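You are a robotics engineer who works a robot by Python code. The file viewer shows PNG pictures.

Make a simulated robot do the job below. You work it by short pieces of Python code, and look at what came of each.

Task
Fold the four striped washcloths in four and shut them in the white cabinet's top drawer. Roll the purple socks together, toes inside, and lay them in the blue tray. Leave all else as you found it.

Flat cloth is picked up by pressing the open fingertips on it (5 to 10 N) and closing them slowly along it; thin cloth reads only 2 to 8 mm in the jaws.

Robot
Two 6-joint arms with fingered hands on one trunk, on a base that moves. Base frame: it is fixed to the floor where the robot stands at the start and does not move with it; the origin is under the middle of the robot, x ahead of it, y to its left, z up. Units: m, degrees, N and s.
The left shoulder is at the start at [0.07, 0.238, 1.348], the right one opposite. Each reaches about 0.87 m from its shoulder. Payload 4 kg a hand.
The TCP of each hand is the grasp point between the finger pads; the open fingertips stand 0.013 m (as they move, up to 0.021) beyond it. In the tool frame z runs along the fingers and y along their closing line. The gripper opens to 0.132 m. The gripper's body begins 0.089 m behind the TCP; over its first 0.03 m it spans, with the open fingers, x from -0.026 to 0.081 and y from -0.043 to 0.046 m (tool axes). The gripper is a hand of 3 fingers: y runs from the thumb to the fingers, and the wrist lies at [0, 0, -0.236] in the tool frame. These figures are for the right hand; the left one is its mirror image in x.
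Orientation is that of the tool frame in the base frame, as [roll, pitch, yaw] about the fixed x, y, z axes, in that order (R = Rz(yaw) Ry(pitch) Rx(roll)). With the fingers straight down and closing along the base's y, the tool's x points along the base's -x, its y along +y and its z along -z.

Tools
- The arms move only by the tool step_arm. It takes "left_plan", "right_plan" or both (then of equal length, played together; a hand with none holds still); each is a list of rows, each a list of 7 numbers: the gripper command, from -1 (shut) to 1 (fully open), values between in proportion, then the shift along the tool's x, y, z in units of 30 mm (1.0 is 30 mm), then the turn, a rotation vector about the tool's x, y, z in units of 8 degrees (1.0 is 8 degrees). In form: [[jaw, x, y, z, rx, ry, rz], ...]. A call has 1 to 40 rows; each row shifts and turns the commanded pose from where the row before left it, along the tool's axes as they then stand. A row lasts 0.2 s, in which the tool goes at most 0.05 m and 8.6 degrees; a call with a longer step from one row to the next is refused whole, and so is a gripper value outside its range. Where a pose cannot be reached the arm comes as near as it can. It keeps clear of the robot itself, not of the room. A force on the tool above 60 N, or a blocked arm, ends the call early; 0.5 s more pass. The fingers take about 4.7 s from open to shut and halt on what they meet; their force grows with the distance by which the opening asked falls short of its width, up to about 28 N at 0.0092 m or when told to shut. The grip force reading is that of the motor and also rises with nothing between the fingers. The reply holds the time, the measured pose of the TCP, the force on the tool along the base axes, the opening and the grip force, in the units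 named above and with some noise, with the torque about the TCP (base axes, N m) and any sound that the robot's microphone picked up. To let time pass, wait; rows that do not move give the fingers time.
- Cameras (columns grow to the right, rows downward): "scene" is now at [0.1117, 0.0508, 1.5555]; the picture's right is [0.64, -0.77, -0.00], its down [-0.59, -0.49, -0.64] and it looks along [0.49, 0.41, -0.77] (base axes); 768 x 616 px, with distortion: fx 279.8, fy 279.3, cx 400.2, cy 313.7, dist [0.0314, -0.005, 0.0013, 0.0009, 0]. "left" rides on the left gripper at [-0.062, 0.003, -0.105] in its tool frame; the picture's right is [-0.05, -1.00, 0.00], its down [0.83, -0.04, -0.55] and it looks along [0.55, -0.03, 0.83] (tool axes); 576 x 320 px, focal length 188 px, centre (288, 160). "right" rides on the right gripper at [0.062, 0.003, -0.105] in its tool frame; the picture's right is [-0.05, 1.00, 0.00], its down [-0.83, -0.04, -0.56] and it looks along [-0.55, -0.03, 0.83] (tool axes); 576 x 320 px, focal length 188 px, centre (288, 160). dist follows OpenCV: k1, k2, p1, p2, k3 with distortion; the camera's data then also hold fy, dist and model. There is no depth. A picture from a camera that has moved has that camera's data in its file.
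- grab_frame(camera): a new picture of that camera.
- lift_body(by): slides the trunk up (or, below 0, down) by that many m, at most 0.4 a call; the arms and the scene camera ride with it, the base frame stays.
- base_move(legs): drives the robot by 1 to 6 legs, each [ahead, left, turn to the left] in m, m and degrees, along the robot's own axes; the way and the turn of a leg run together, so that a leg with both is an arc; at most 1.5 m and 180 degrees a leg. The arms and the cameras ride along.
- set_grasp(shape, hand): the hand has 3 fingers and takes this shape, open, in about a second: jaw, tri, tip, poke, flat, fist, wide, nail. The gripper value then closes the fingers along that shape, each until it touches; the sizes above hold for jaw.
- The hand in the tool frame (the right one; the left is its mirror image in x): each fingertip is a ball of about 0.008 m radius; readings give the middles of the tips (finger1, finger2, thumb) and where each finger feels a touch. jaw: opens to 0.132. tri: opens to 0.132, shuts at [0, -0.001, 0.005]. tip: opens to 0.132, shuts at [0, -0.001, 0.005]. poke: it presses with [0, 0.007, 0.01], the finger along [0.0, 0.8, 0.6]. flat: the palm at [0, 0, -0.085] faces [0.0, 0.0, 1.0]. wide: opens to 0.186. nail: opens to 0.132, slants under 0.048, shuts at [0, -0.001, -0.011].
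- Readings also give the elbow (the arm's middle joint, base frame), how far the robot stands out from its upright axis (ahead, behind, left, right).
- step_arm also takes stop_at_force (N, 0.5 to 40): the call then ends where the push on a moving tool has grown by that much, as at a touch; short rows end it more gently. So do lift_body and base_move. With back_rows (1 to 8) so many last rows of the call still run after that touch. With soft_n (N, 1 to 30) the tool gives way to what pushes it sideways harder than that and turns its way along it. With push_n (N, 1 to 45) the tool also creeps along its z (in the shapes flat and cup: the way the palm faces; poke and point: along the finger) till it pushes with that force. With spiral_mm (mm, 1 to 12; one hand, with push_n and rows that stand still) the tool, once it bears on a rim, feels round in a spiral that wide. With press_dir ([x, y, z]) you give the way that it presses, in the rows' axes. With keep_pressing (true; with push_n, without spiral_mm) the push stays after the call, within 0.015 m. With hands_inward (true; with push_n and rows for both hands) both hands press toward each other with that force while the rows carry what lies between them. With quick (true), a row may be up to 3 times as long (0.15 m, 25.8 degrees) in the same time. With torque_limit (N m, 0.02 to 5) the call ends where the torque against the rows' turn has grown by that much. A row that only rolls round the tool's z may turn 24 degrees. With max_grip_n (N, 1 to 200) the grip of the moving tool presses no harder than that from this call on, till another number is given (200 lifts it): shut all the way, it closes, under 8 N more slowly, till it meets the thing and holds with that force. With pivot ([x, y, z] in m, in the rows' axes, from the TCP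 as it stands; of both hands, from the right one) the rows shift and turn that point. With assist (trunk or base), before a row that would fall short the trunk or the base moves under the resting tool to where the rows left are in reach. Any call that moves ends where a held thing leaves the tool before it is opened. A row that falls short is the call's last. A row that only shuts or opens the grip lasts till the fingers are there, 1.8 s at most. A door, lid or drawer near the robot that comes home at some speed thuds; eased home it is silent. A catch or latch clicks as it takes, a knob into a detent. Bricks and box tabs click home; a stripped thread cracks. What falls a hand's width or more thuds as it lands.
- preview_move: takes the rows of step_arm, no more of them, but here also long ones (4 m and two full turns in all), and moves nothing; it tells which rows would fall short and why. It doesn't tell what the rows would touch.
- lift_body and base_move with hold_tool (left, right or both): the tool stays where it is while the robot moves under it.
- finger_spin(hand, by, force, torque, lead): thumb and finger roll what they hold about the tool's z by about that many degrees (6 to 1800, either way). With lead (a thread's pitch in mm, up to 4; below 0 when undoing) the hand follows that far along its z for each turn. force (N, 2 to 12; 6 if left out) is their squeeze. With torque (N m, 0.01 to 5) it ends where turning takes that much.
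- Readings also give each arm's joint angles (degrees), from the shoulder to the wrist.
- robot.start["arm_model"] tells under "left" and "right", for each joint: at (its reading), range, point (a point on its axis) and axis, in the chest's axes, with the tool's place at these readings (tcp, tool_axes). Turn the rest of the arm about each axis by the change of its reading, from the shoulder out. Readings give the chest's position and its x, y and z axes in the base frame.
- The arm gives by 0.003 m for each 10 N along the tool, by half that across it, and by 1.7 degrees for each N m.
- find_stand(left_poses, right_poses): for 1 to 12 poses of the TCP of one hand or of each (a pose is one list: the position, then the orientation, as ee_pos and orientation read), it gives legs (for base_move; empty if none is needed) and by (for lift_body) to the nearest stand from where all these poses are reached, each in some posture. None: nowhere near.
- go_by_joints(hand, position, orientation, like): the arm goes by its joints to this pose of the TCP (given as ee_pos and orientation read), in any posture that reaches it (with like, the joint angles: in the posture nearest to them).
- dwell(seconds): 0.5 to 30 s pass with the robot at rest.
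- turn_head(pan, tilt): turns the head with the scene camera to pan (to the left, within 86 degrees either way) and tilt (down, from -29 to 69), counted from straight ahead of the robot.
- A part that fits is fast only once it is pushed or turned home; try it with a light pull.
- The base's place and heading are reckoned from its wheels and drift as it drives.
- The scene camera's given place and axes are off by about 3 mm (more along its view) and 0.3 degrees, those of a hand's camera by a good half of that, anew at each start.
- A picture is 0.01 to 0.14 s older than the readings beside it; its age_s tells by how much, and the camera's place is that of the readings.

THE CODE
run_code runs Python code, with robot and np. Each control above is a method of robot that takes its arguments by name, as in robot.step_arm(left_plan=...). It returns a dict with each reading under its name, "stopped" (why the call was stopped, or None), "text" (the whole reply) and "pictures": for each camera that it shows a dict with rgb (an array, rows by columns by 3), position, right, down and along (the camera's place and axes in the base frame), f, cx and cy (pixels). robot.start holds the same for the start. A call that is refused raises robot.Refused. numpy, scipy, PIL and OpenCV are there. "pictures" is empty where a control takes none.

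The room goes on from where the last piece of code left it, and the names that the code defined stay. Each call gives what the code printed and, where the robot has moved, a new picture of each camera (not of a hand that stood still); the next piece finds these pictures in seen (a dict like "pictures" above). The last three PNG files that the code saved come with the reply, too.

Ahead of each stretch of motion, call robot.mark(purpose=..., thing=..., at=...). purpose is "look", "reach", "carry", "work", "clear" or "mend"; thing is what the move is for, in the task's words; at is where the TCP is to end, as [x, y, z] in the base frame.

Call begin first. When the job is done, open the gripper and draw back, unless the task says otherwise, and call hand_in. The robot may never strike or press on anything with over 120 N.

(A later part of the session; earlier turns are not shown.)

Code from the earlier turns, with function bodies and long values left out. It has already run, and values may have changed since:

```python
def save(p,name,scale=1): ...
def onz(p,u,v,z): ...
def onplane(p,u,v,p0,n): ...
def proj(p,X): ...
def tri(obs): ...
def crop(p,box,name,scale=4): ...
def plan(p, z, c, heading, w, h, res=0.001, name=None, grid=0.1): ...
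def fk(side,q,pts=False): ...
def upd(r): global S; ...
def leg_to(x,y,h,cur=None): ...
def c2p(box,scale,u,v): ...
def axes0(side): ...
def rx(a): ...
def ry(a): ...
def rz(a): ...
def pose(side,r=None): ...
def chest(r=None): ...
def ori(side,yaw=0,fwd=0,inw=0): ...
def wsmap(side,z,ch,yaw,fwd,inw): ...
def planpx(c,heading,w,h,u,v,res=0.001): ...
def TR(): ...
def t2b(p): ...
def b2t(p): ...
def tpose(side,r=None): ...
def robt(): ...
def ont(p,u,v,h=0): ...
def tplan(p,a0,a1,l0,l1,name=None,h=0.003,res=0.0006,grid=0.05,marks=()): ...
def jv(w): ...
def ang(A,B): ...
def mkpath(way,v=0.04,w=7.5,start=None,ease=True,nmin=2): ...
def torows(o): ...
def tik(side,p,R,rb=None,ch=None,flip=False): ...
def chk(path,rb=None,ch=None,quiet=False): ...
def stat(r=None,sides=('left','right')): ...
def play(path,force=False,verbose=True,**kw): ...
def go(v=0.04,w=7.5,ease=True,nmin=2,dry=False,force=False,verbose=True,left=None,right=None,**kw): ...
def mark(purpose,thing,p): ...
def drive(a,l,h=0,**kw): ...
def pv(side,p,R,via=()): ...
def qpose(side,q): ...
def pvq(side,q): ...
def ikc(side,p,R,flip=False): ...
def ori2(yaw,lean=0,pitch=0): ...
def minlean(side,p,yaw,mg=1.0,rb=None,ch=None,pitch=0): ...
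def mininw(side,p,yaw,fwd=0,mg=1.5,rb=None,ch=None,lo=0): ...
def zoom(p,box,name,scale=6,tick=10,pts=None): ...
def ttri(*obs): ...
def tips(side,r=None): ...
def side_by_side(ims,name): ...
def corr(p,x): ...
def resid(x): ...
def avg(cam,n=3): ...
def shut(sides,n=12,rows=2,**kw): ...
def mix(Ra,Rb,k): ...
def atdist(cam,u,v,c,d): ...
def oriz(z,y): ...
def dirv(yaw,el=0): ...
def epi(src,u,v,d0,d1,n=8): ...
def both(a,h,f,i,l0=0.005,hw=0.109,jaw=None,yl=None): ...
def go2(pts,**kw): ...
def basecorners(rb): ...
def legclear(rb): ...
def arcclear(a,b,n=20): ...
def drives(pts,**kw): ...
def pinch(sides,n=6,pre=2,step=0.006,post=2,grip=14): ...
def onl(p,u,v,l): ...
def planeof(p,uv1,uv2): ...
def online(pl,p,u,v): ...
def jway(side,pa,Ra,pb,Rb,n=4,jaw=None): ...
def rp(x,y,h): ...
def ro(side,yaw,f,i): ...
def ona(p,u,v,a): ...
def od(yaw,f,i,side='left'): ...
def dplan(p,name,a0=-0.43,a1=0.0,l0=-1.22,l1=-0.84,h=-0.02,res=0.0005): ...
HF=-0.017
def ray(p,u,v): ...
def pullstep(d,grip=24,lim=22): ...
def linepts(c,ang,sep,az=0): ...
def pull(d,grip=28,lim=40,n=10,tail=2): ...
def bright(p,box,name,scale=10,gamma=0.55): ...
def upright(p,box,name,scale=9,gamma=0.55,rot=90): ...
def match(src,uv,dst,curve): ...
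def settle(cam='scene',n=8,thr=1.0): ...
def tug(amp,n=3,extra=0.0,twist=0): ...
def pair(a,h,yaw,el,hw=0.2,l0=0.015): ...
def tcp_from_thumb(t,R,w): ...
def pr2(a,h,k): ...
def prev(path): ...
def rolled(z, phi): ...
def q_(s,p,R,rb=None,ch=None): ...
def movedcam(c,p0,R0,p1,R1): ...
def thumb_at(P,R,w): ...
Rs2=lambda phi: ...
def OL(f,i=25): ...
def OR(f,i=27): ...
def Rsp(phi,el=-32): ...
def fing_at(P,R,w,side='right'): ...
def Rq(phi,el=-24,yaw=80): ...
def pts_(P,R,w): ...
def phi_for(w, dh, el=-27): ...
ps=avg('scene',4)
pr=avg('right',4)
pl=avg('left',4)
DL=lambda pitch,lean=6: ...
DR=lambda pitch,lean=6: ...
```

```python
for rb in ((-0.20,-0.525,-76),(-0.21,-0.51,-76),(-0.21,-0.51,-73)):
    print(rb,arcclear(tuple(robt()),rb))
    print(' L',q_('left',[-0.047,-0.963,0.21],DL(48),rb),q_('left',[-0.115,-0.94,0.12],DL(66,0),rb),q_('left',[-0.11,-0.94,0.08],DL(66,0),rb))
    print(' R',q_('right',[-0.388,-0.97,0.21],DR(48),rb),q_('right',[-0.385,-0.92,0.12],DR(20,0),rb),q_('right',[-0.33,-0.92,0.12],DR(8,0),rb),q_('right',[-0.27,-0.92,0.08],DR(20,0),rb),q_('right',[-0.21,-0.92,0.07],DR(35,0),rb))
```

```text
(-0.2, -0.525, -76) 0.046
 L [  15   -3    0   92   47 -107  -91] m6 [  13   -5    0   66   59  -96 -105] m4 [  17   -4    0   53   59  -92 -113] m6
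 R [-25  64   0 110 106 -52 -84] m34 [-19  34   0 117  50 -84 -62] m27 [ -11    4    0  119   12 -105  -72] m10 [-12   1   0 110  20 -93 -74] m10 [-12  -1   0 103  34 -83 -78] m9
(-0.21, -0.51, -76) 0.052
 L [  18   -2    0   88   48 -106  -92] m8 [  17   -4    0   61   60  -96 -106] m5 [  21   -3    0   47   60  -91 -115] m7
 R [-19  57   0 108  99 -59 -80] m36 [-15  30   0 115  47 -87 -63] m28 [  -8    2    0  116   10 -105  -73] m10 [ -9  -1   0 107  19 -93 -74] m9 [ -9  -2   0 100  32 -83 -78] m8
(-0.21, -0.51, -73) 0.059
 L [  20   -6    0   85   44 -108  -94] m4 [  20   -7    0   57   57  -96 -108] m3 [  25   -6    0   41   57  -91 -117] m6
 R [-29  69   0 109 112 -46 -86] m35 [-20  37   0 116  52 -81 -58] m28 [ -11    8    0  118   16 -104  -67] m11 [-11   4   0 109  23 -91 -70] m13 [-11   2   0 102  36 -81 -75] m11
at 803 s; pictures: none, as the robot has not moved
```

```python
mark('carry','green and orange washcloths',[-0.385,-0.922,0.11])
drive(-0.205,-0.52,-76,hold_tool='both')
go(left=[([-0.10,-0.972,0.195],DL(56,3),0),([-0.115,-0.972,0.155],DL(62,0),0)],right=[([-0.39,-0.96,0.195],DR(32,3),0),([-0.385,-0.955,0.155],DR(24,0),0)],v=0.015,max_grip_n=14)
ps=avg('scene',4); zoom(ps,(330,340,560,490),'z.png',5.5)
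pr=avg('right',3); pl=avg('left',3); save(pr,'r.png',2); save(pl,'l.png',2)
```

```text
robot at [ -0.202  -0.521 -75.9  ] None
left rows 9 min margin 1.6 at row 5 [  16.   -8.    0.   81.   49. -103.  -93.] end q [ 18.  -7.   0.  68.  54. -98. -99.] max joint step 4 min elbow h 0.30
right rows 9 min margin 27.2 at row 5 [-19.  56.   0. 117.  77. -68. -61.] end q [-13.  39.   0. 114.  59. -84. -61.] max joint step 7 min elbow h 0.36
left err mm [ 0.8  0.5 -0.1] deg 0.1
right err mm [1.3 0.4 0.1] deg 0.2
left p [-0.114 -0.972  0.155] F [ 3.9 -2.3 -1.1] w 0.0045 grip 14.0 tip h [0.152 0.152 0.139]
right p [-0.384 -0.955  0.155] F [0.5 0.2 0. ] w 0.0062 grip 14.1 tip h [0.146 0.147 0.141]
t 807.4 chest 1.385 stopped None ["left joints allow a turn about the tool's z of: [70.0, -270.0]", "right joints allow a turn about the tool's z of: [230.0, -110.0]"]
at 810 s; pictures: scene, right, left, z.png, r.png, l.png
```

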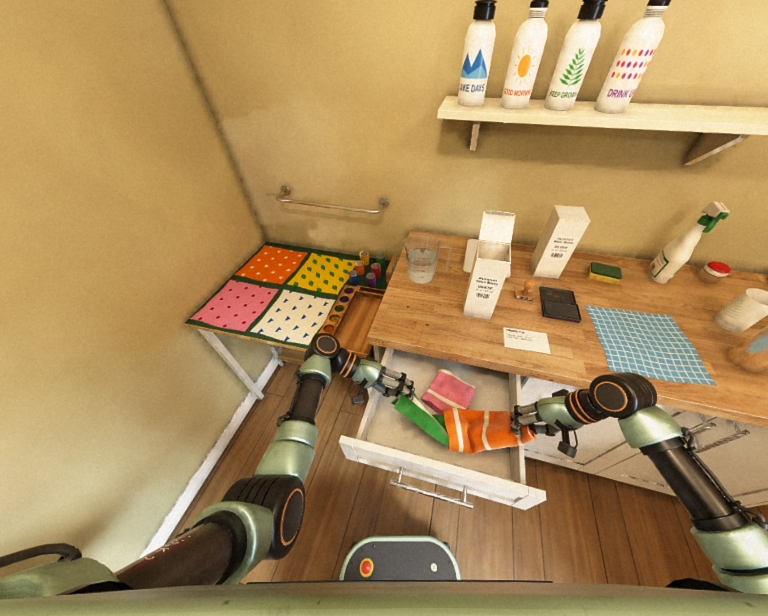

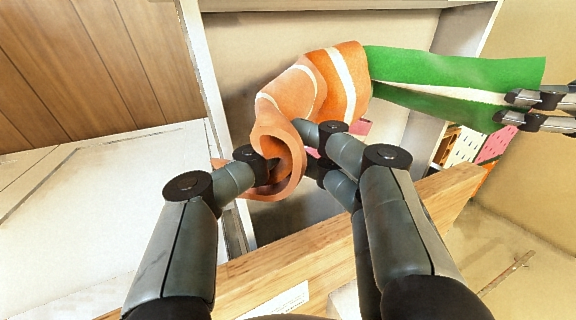

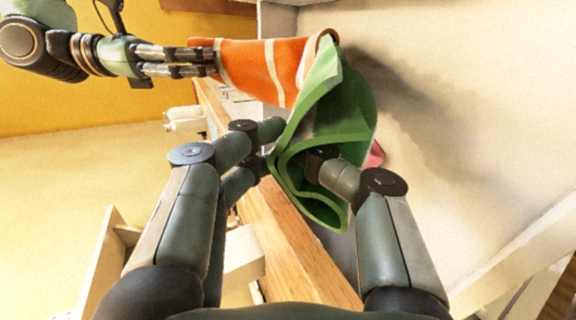

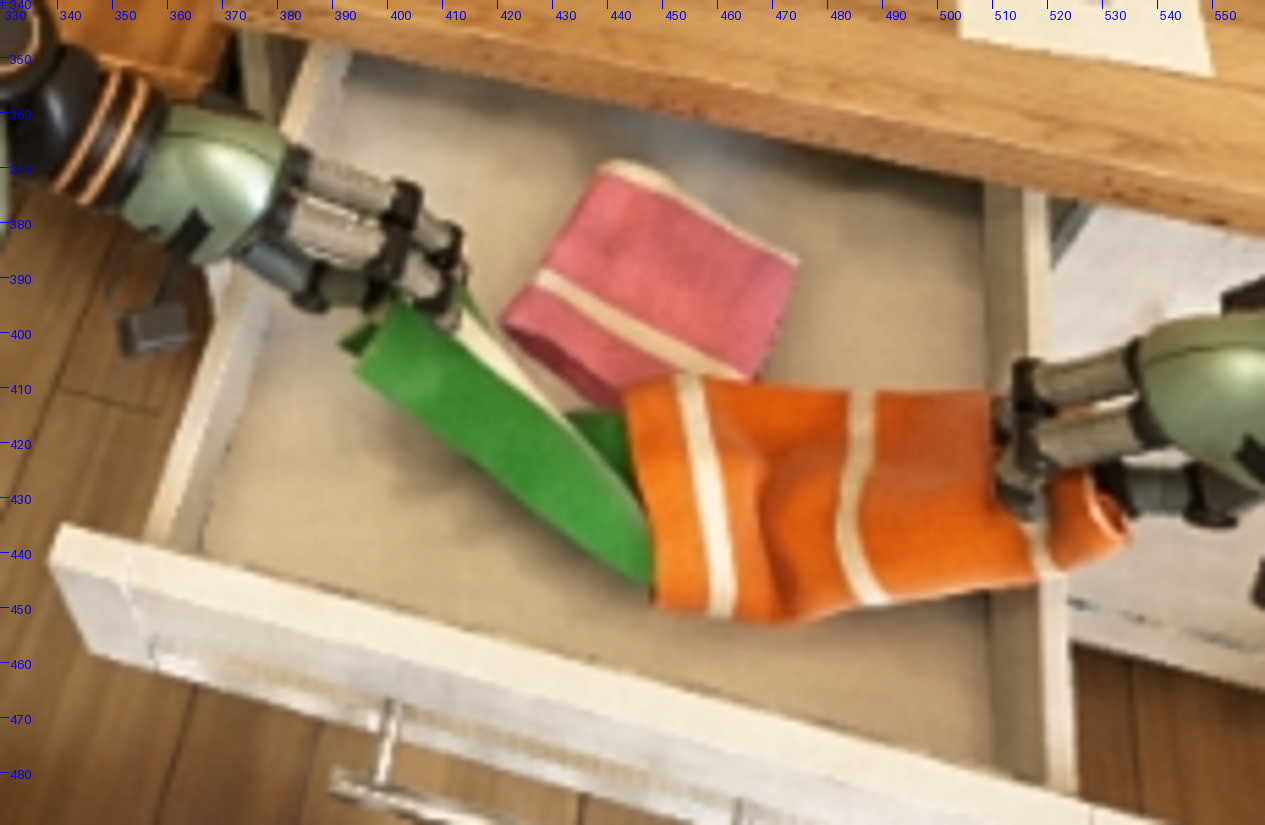

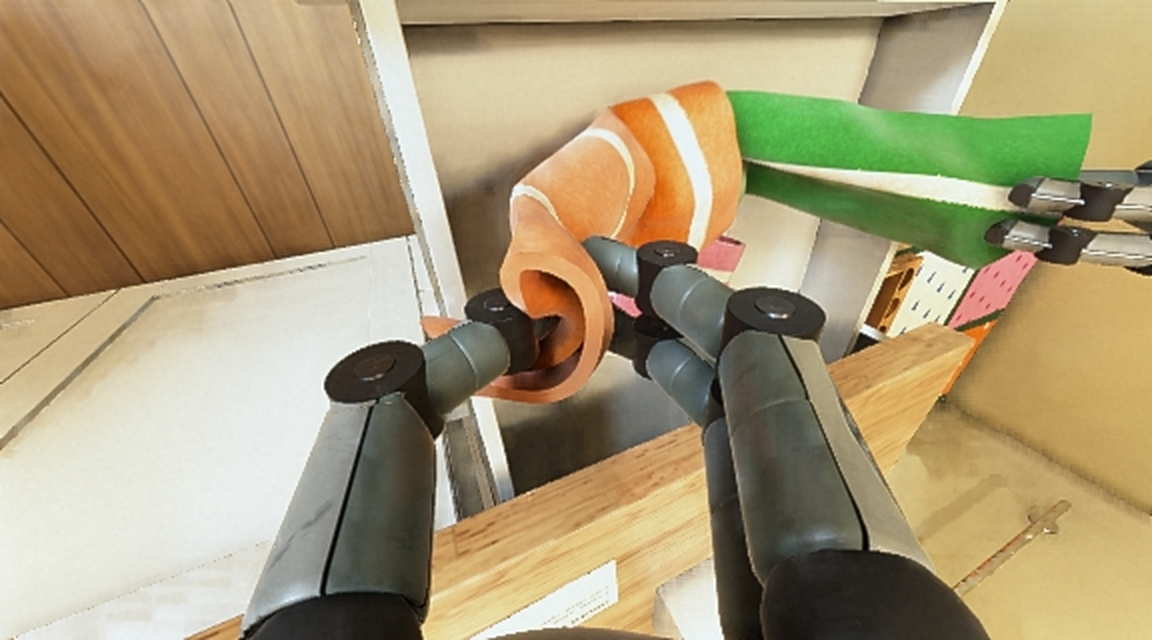

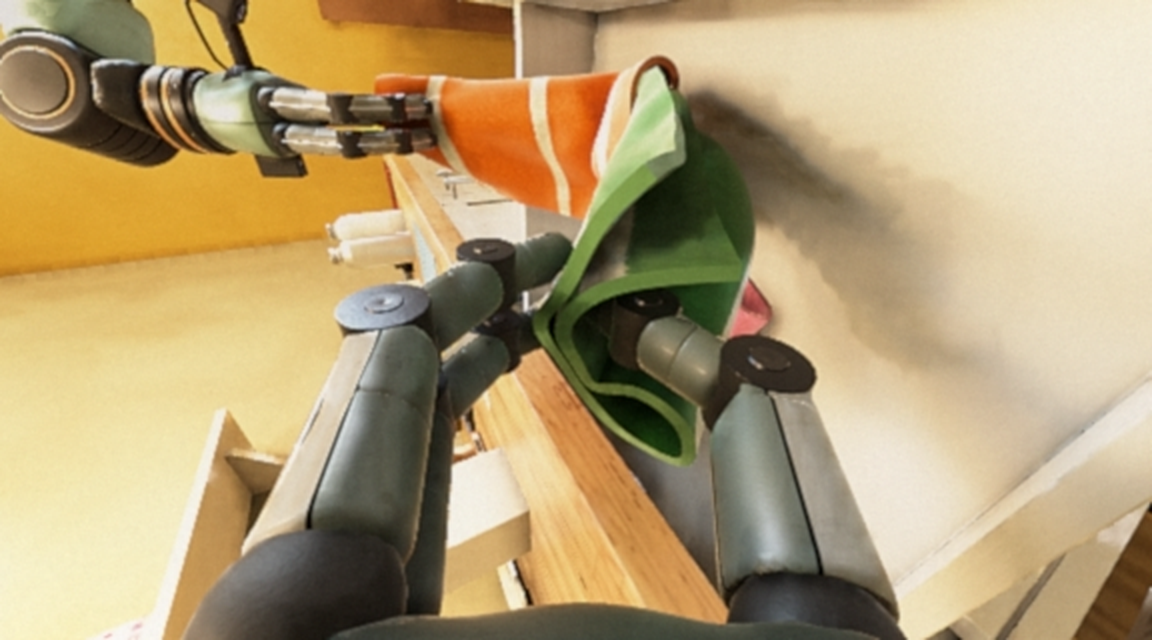

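```python
print(ttri((ps,461,451),(pr,329,48)))
go(left=[([-0.115,-0.968,0.135],DL(63,0),0),([-0.113,-0.952,0.112],DL(64,0),0),([-0.108,-0.938,0.098],DL(65,0),0)],
   right=[([-0.385,-0.952,0.135],DR(22,0),0),([-0.387,-0.935,0.11],DR(20,0),0),([-0.388,-0.92,0.092],DR(20,0),0)],v=0.01,max_grip_n=14,stop_at_force=6)
ps=avg('scene',4); zoom(ps,(330,340,560,490),'z.png',5.5)
pr=avg('right',3); pl=avg('left',3); save(pr,'r.png',2); save(pl,'l.png',2)
```

```text
(array([-0.274, -0.907,  0.034]), array([0.1, 0.3]))
left rows 10 min margin 3.0 at row 1 [ 18.  -7.   0.  67.  54. -98. -99.] end q [  16.   -4.    0.   59.   58.  -94. -109.] max joint step 2 min elbow h 0.31
right rows 10 min margin 29.1 at row 3 [-13.  35.   0. 113.  54. -86. -63.] end q [-18.  30.   0. 112.  47. -82. -66.] max joint step 2 min elbow h 0.34
left err mm [0.5 0.3 0.6] deg 0.5
right err mm [ 0.1 -0.2  0.8] deg 0.2
left p [-0.108 -0.938  0.099] F [ 4.  -2.4 -1. ] w 0.0045 grip 14.2 tip h [0.097 0.096 0.083]
right p [-0.388 -0.92   0.093] F [0.4 0.3 0.3] w 0.0062 grip 14.1 tip h [0.083 0.084 0.079]
t 817.7 chest 1.385 stopped None ["left joints allow a turn about the tool's z of: [60.0, -280.0]", "right joints allow a turn about the tool's z of: [230.0, -100.0]"]
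at 818 s; pictures: scene, right, left, z.png, r.png, l.png
```

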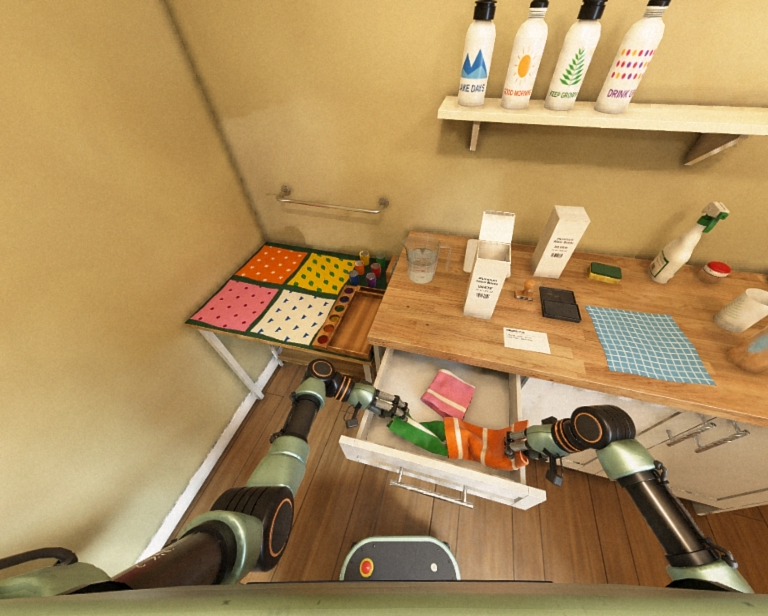

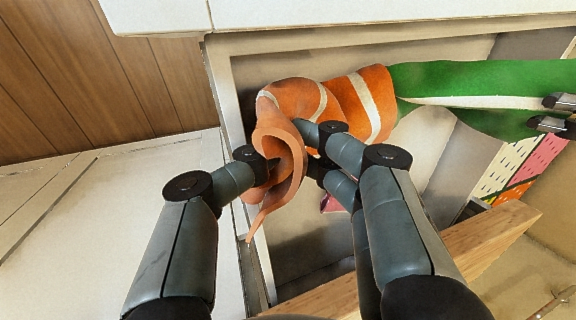

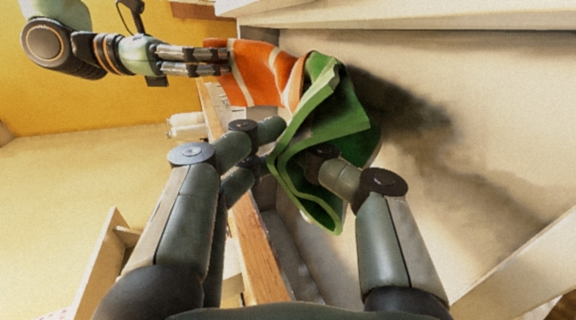

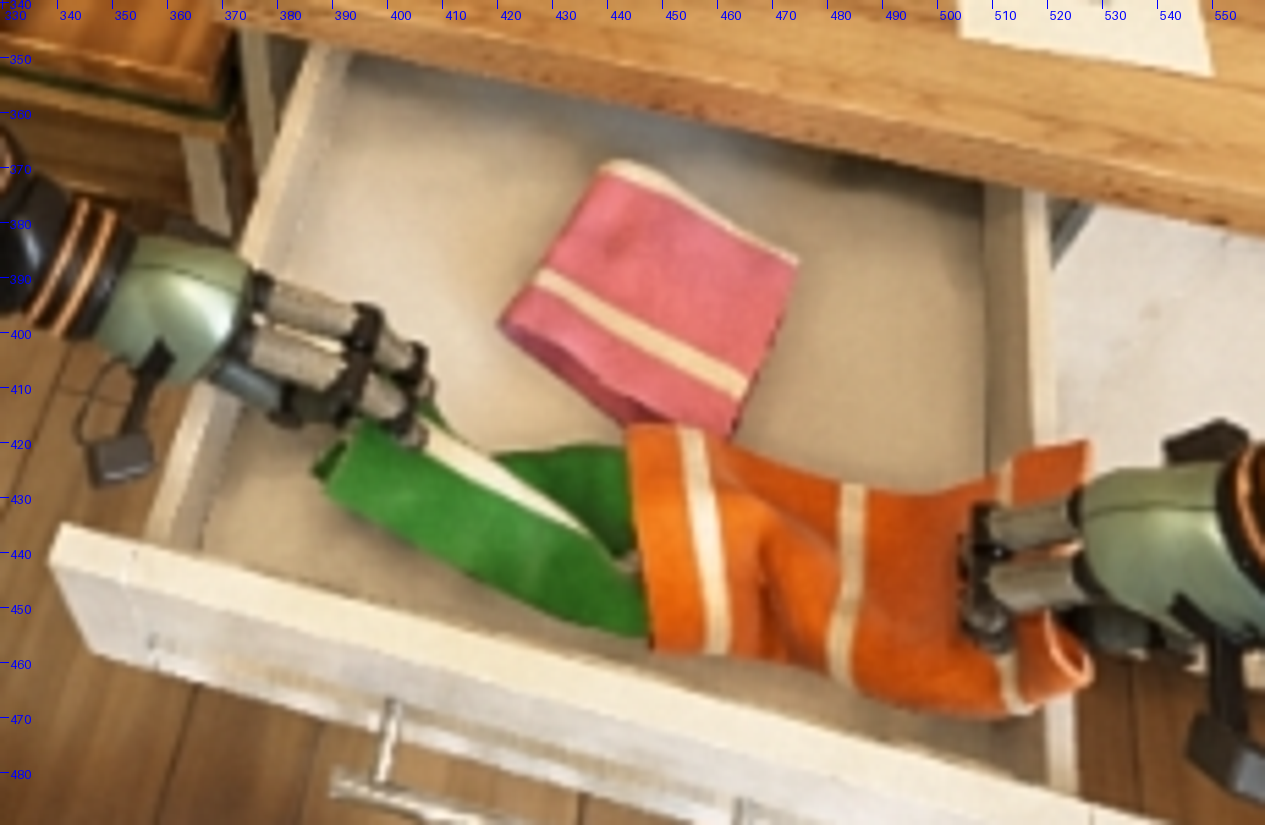

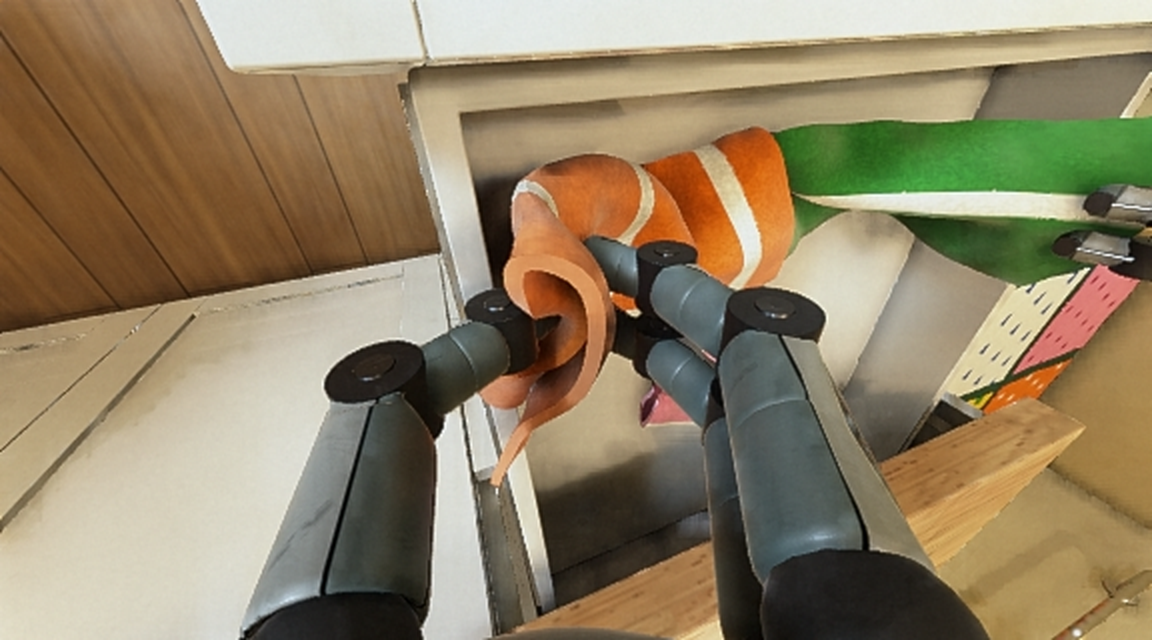

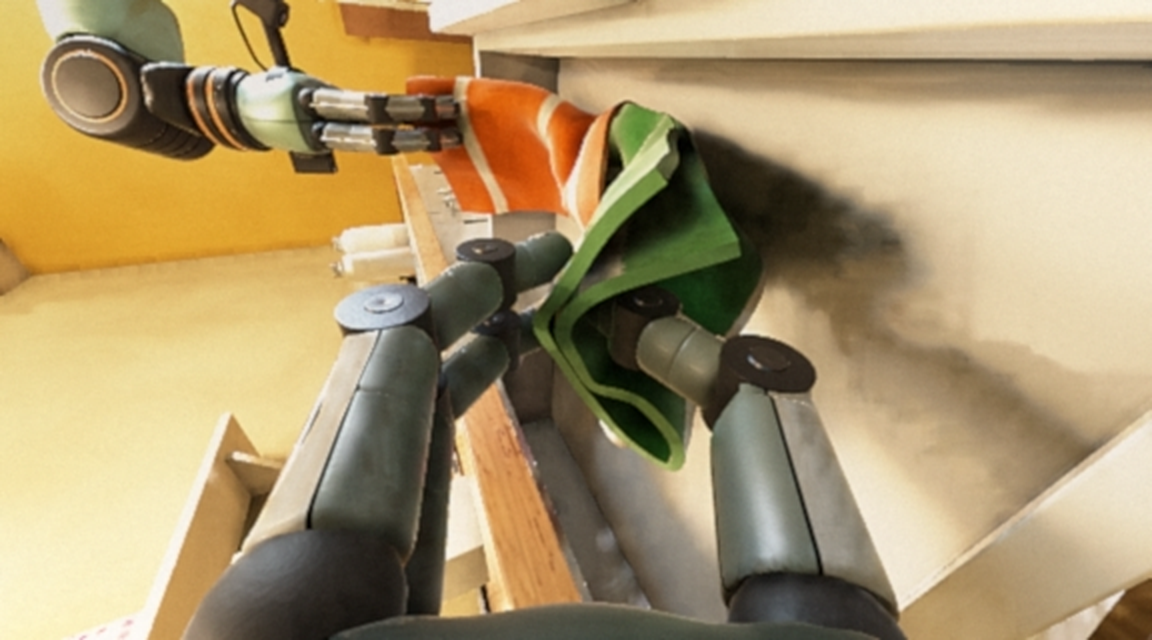

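```python
ps=avg('scene',6); pr=avg('right',5); pl=avg('left',5)
zoom(ps,(425,405,535,480),'z.png',11); zoom(pr,(240,50,420,200),'r.png',6.5); zoom(pl,(195,25,345,135),'l.png',8)
```

```text
at 818 s; pictures: z.png, r.png, l.png
```

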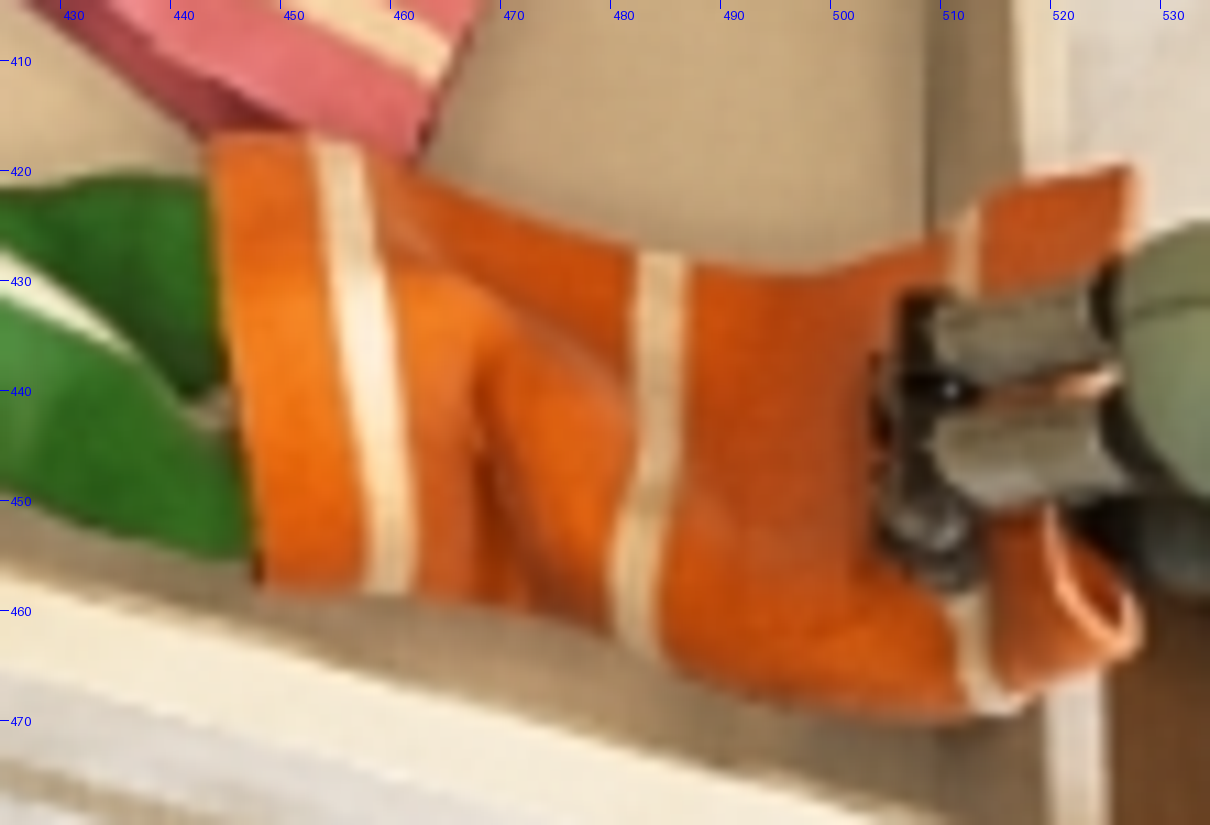

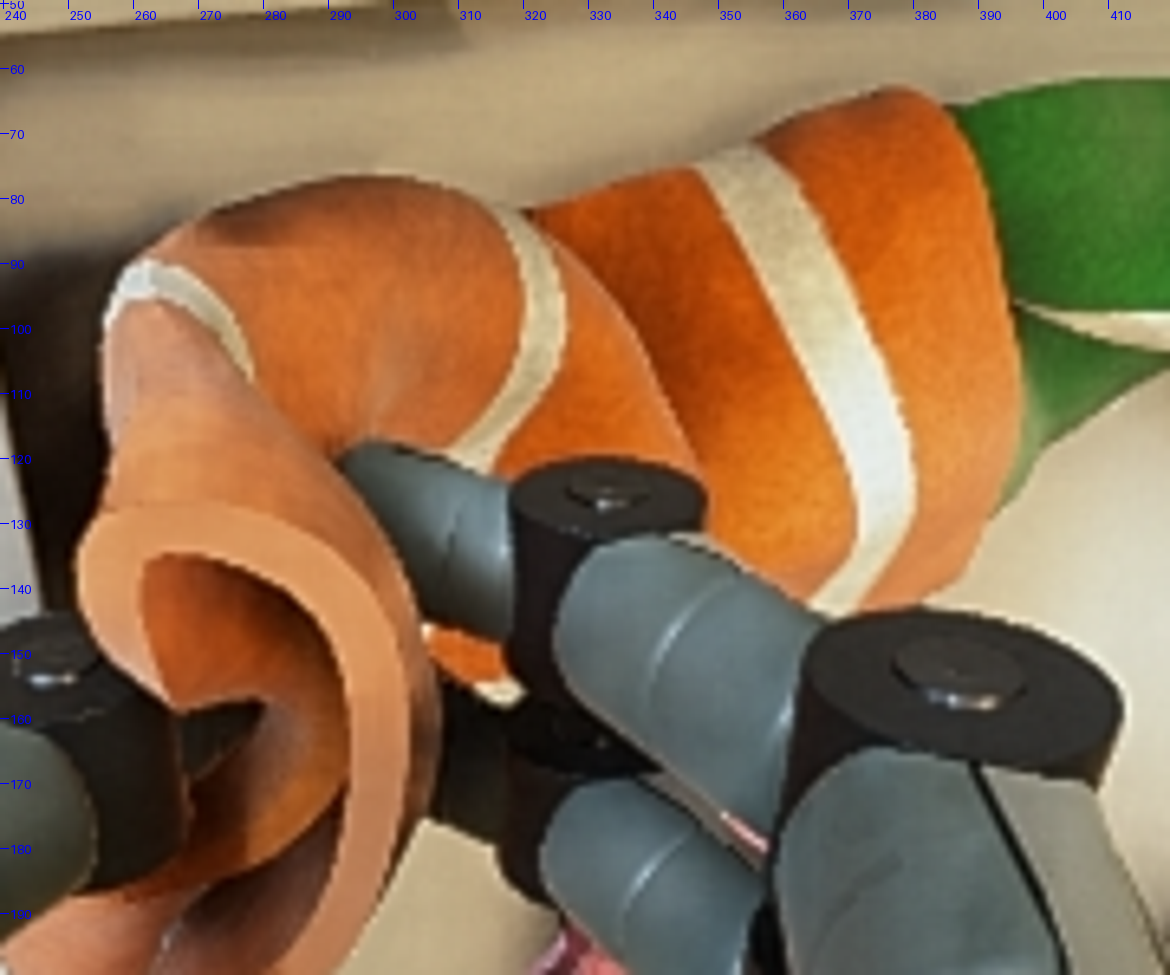

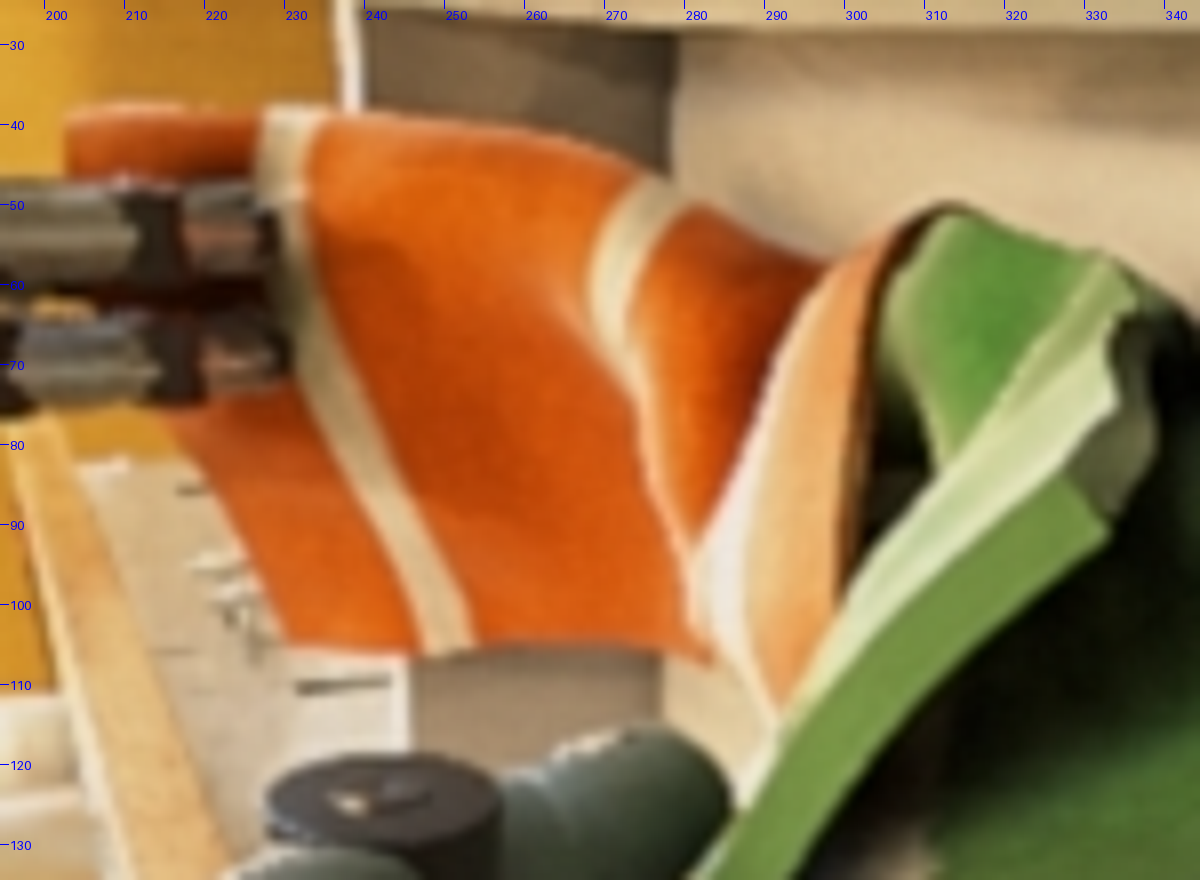

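```python
for n,a in dict(leftnear=((ps,448,457.5),(pr,380,63.5),(pl,311,50)), s1near=((ps,460,458.5),(pr,351,73.5)), s1top=((ps,457.5,435),(pr,374,117)), lefttop=((ps,445,435),(pr,396.5,110)),
  s2near=((ps,482.5,463),(pr,317,81.5),(pl,277,48)), s2far=((ps,484.5,427.5),(pr,317,157)), s3near=((ps,515,469),(pl,231.5,38)), s3far=((ps,512.5,423),(pl,250.5,106)), O4=((ps,527.5,419.5),(pl,230,105)), O2=((ps,443.3,416.5),(pr,388,137))).items():
    X,e=ttri(*a); print(n,np.round(X,3),np.round(e,1))
```

```text
leftnear [-0.245 -0.89   0.007] [0.3 0.3 0.6]
s1near [-0.277 -0.898  0.   ] [0.1 0.2]
s1top [-0.261 -0.944  0.031] [0.7 1.5]
lefttop [-0.228 -0.938  0.03 ] [0.4 0.8]
s2near [-0.33  -0.896  0.018] [0.6 2.  1.9]
s2far [-0.331 -0.983  0.026] [0.9 2. ]
s3near [-0.395 -0.885  0.074] [0.3 0.5]
s3far [-0.401 -1.006  0.047] [0.8 1. ]
O4 [-0.427 -1.009  0.084] [0.6 0.7]
O2 [-0.217 -0.987  0.02 ] [1.4 2.7]
at 818 s; pictures: none, as the robot has not moved
```

```python
mark('work','orange washcloth',[-0.263,-0.932,0.058])
go(right=[([-0.36,-0.922,0.106],ori2(3,0,12),0),([-0.31,-0.927,0.096],ori2(9,0,10),0),([-0.268,-0.932,0.064],ori2(13,0,17),0)],v=0.012,max_grip_n=14)
ps=avg('scene',4); zoom(ps,(390,385,540,490),'z.png',8)
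pr=avg('right',3); pl=avg('left',3); save(pr,'r.png',2); save(pl,'l.png',2)
```

```text
right rows 14 min margin 8.1 at row 14 [ -6.  -1.   0. 102.  16. -95. -87.] end q [ -6.  -1.   0. 102.  16. -95. -87.] max joint step 7 min elbow h 0.29
right err mm [ 0.3  0.2 -0.9] deg 0.4
right p [-0.268 -0.932  0.063] F [0.4 0.4 0.3] w 0.0062 grip 14.1 tip h [0.053 0.054 0.05 ]
t 821.1 chest 1.385 stopped None ["right joints allow a turn about the tool's z of: [260.0, -80.0]"]
at 823 s; pictures: scene, right, z.png, r.png, l.png
```

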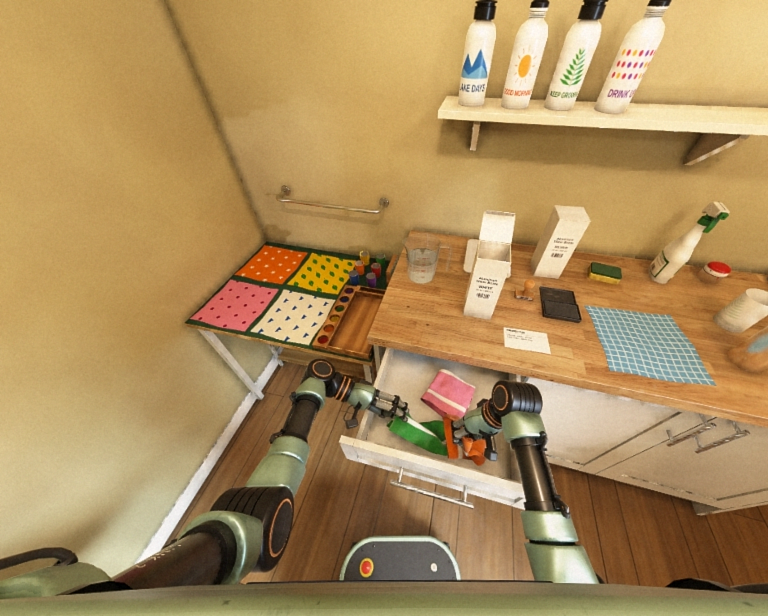

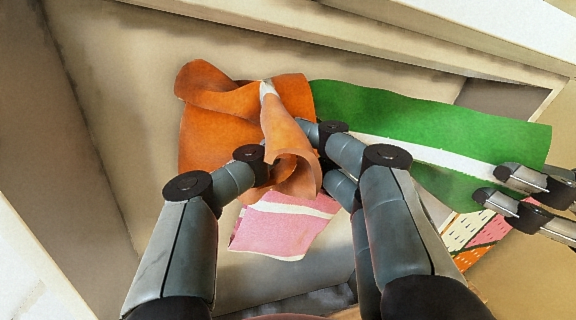

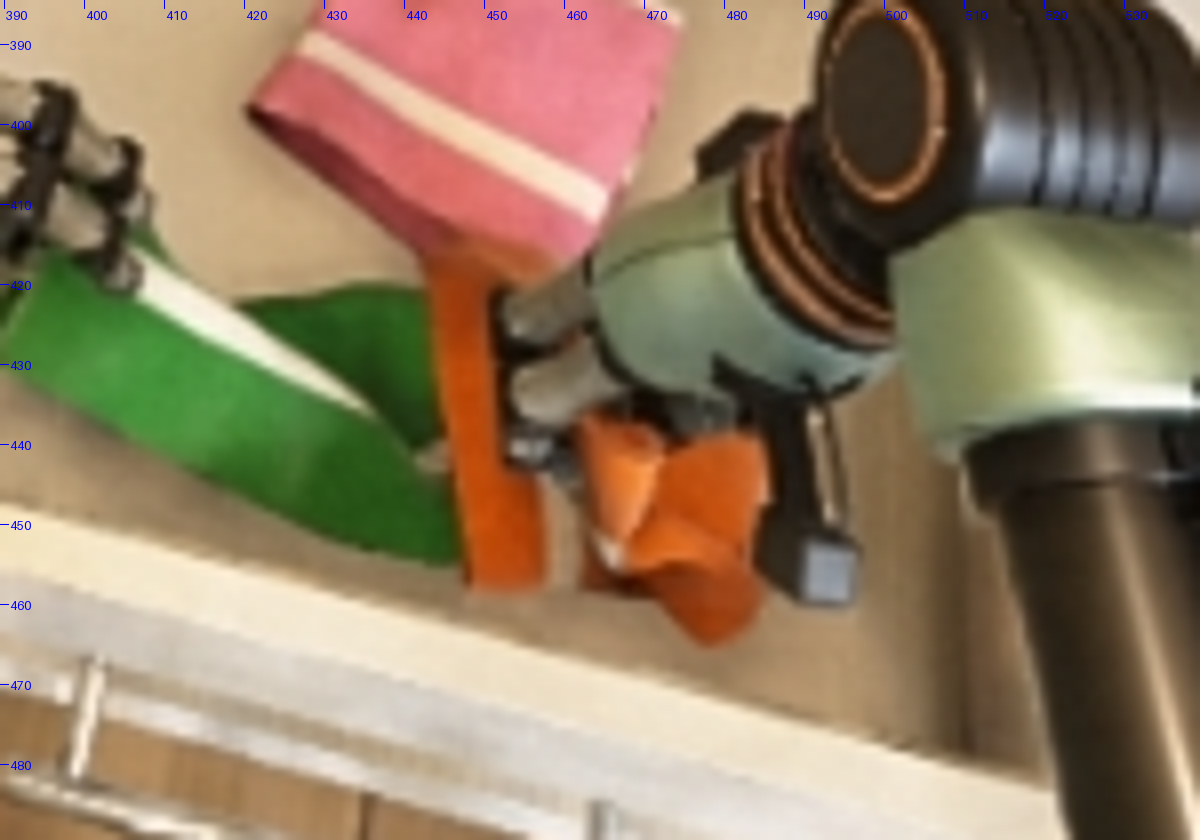

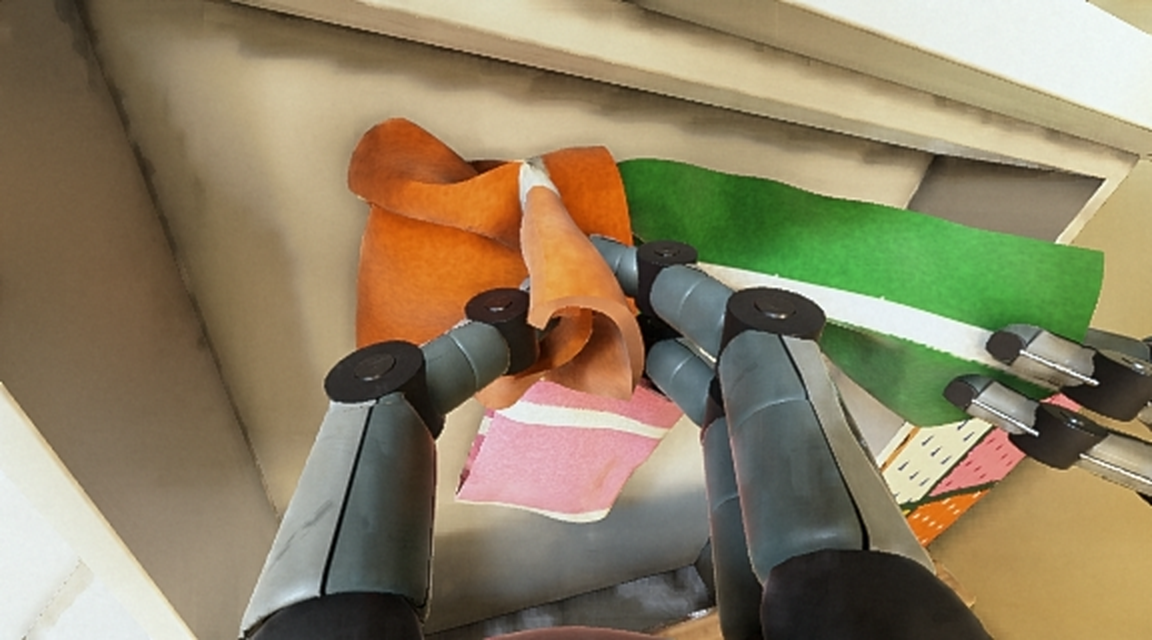

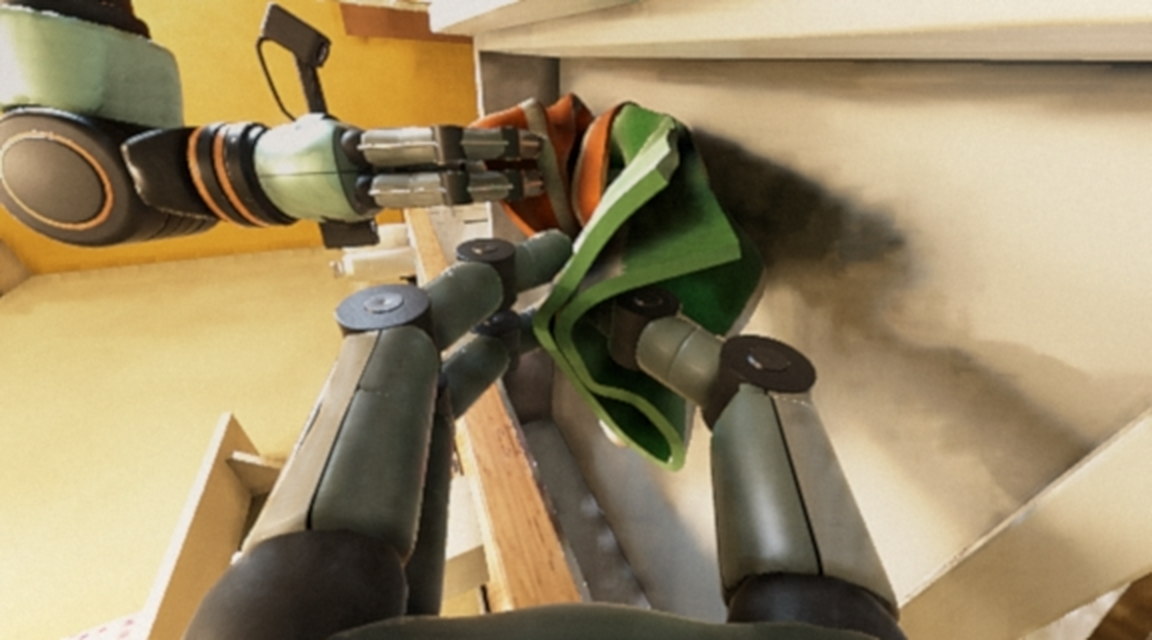

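```python
pR,Rr=tpose('right'); d=dirv(13)
mark('clear','orange washcloth',[-0.25,-0.94,0.16])
R2=ori2(13,0,24); R3=ori2(13,0,32)
go(right=[(pR+[0,0,-0.006],Rr,0.0),(pR+d*0.008+[0,0,-0.007],Rr,0.02)],v=0.004,verbose=False)
go(right=[(pR+d*0.035+[0,0,-0.005],R2,0.022),(pR+d*0.055+[0,0,0.004],R3,0.022),(pR+d*0.058+[0,0,0.05],R3,0.025),([-0.27,-0.935,0.16],ori2(8,0,25),0.03)],v=0.014)
ps=avg('scene',4); zoom(ps,(390,385,540,490),'z.png',8)
pr=avg('right',3); pl=avg('left',3); save(pr,'r.png',2); save(pl,'l.png',2)
```

```text
right rows 15 min margin 6.2 at row 1 [ -6.  -3.   0. 100.  15. -94. -88.] end q [  -5.    7.    0.  116.   34. -105.  -72.] max joint step 5 min elbow h 0.29
right err mm [-1.2  0.4  0.4] deg 0.5
right p [-0.271 -0.935  0.16 ] F [0.5 0.1 0.3] w 0.028 grip 0.1 tip h [0.158 0.156 0.138]
t 828.8 chest 1.385 stopped None ["right joints allow a turn about the tool's z of: [240.0, -100.0]"]
at 829 s; pictures: scene, right, z.png, r.png, l.png
```

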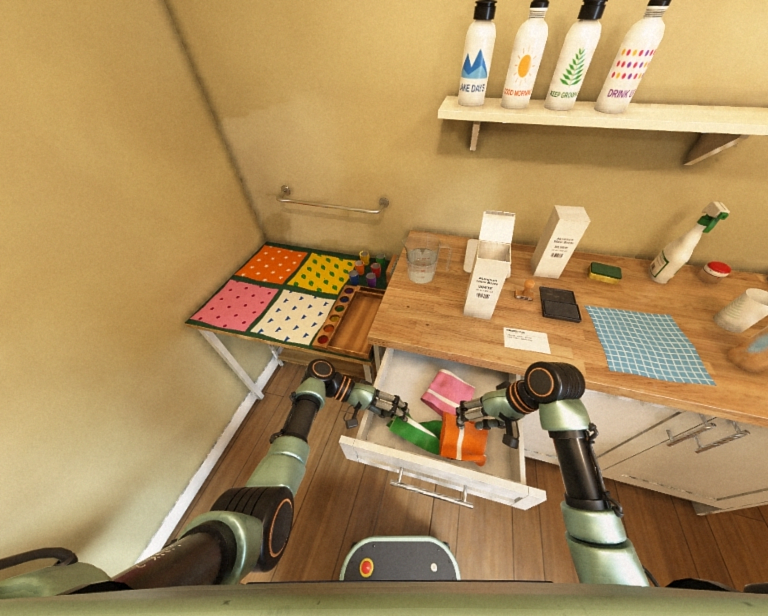

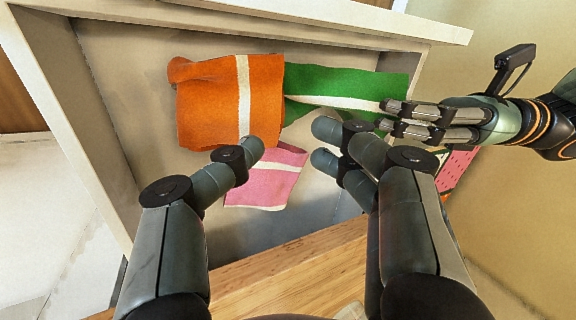

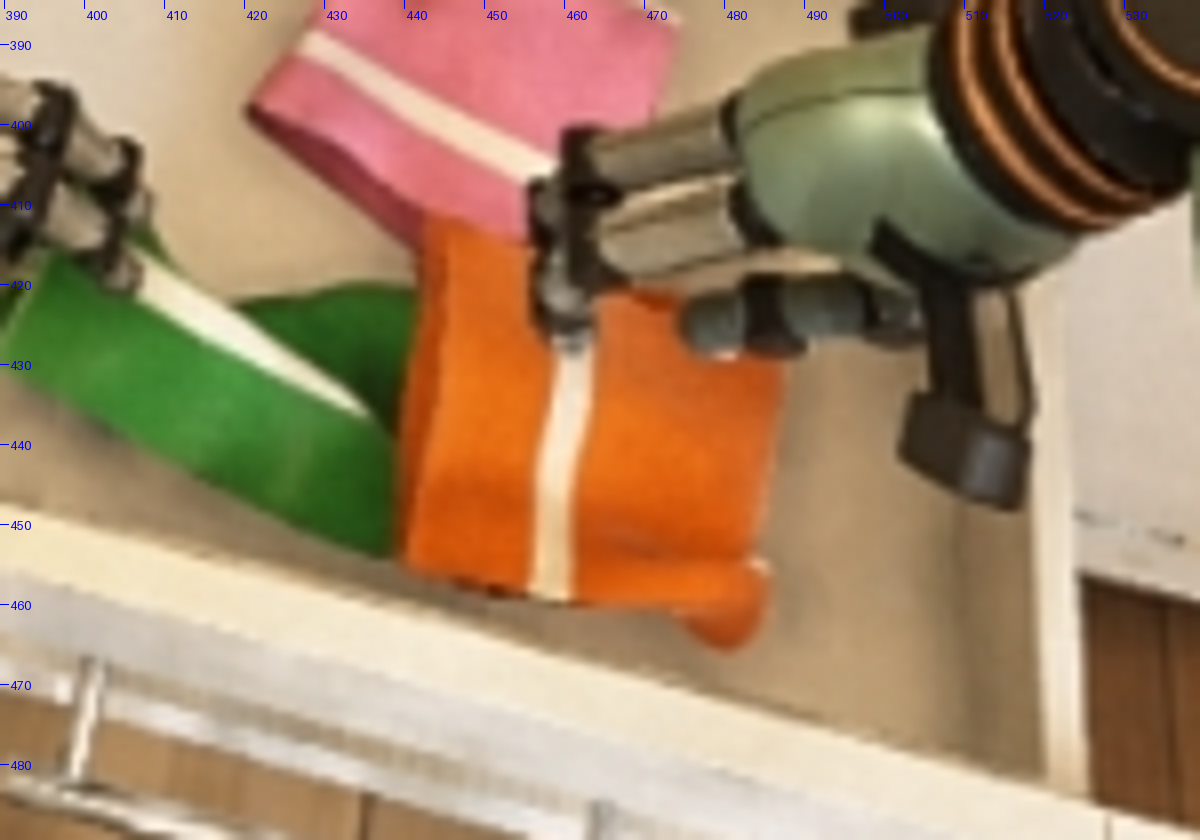

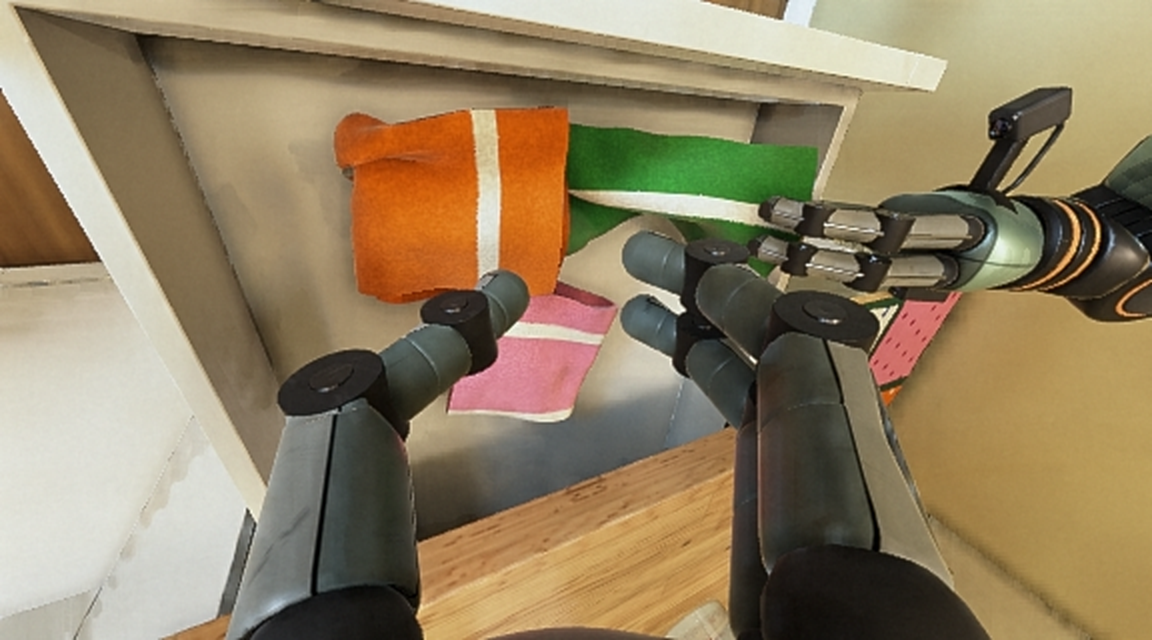

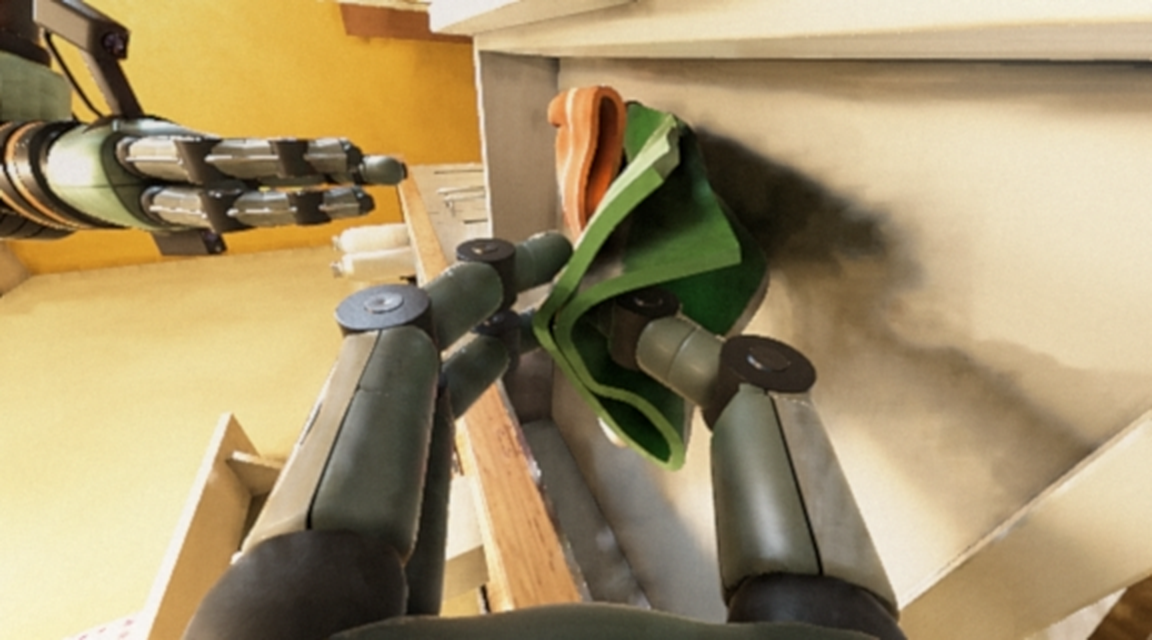

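```python
ps=avg('scene',6); pr=avg('right',5); pl=avg('left',5)
zoom(ps,(425,400,500,475),'z.png',12); zoom(pr,(155,40,345,170),'r.png',6.5); zoom(pl,(255,25,365,135),'l.png',8)
```

```text
at 829 s; pictures: z.png, r.png, l.png
```

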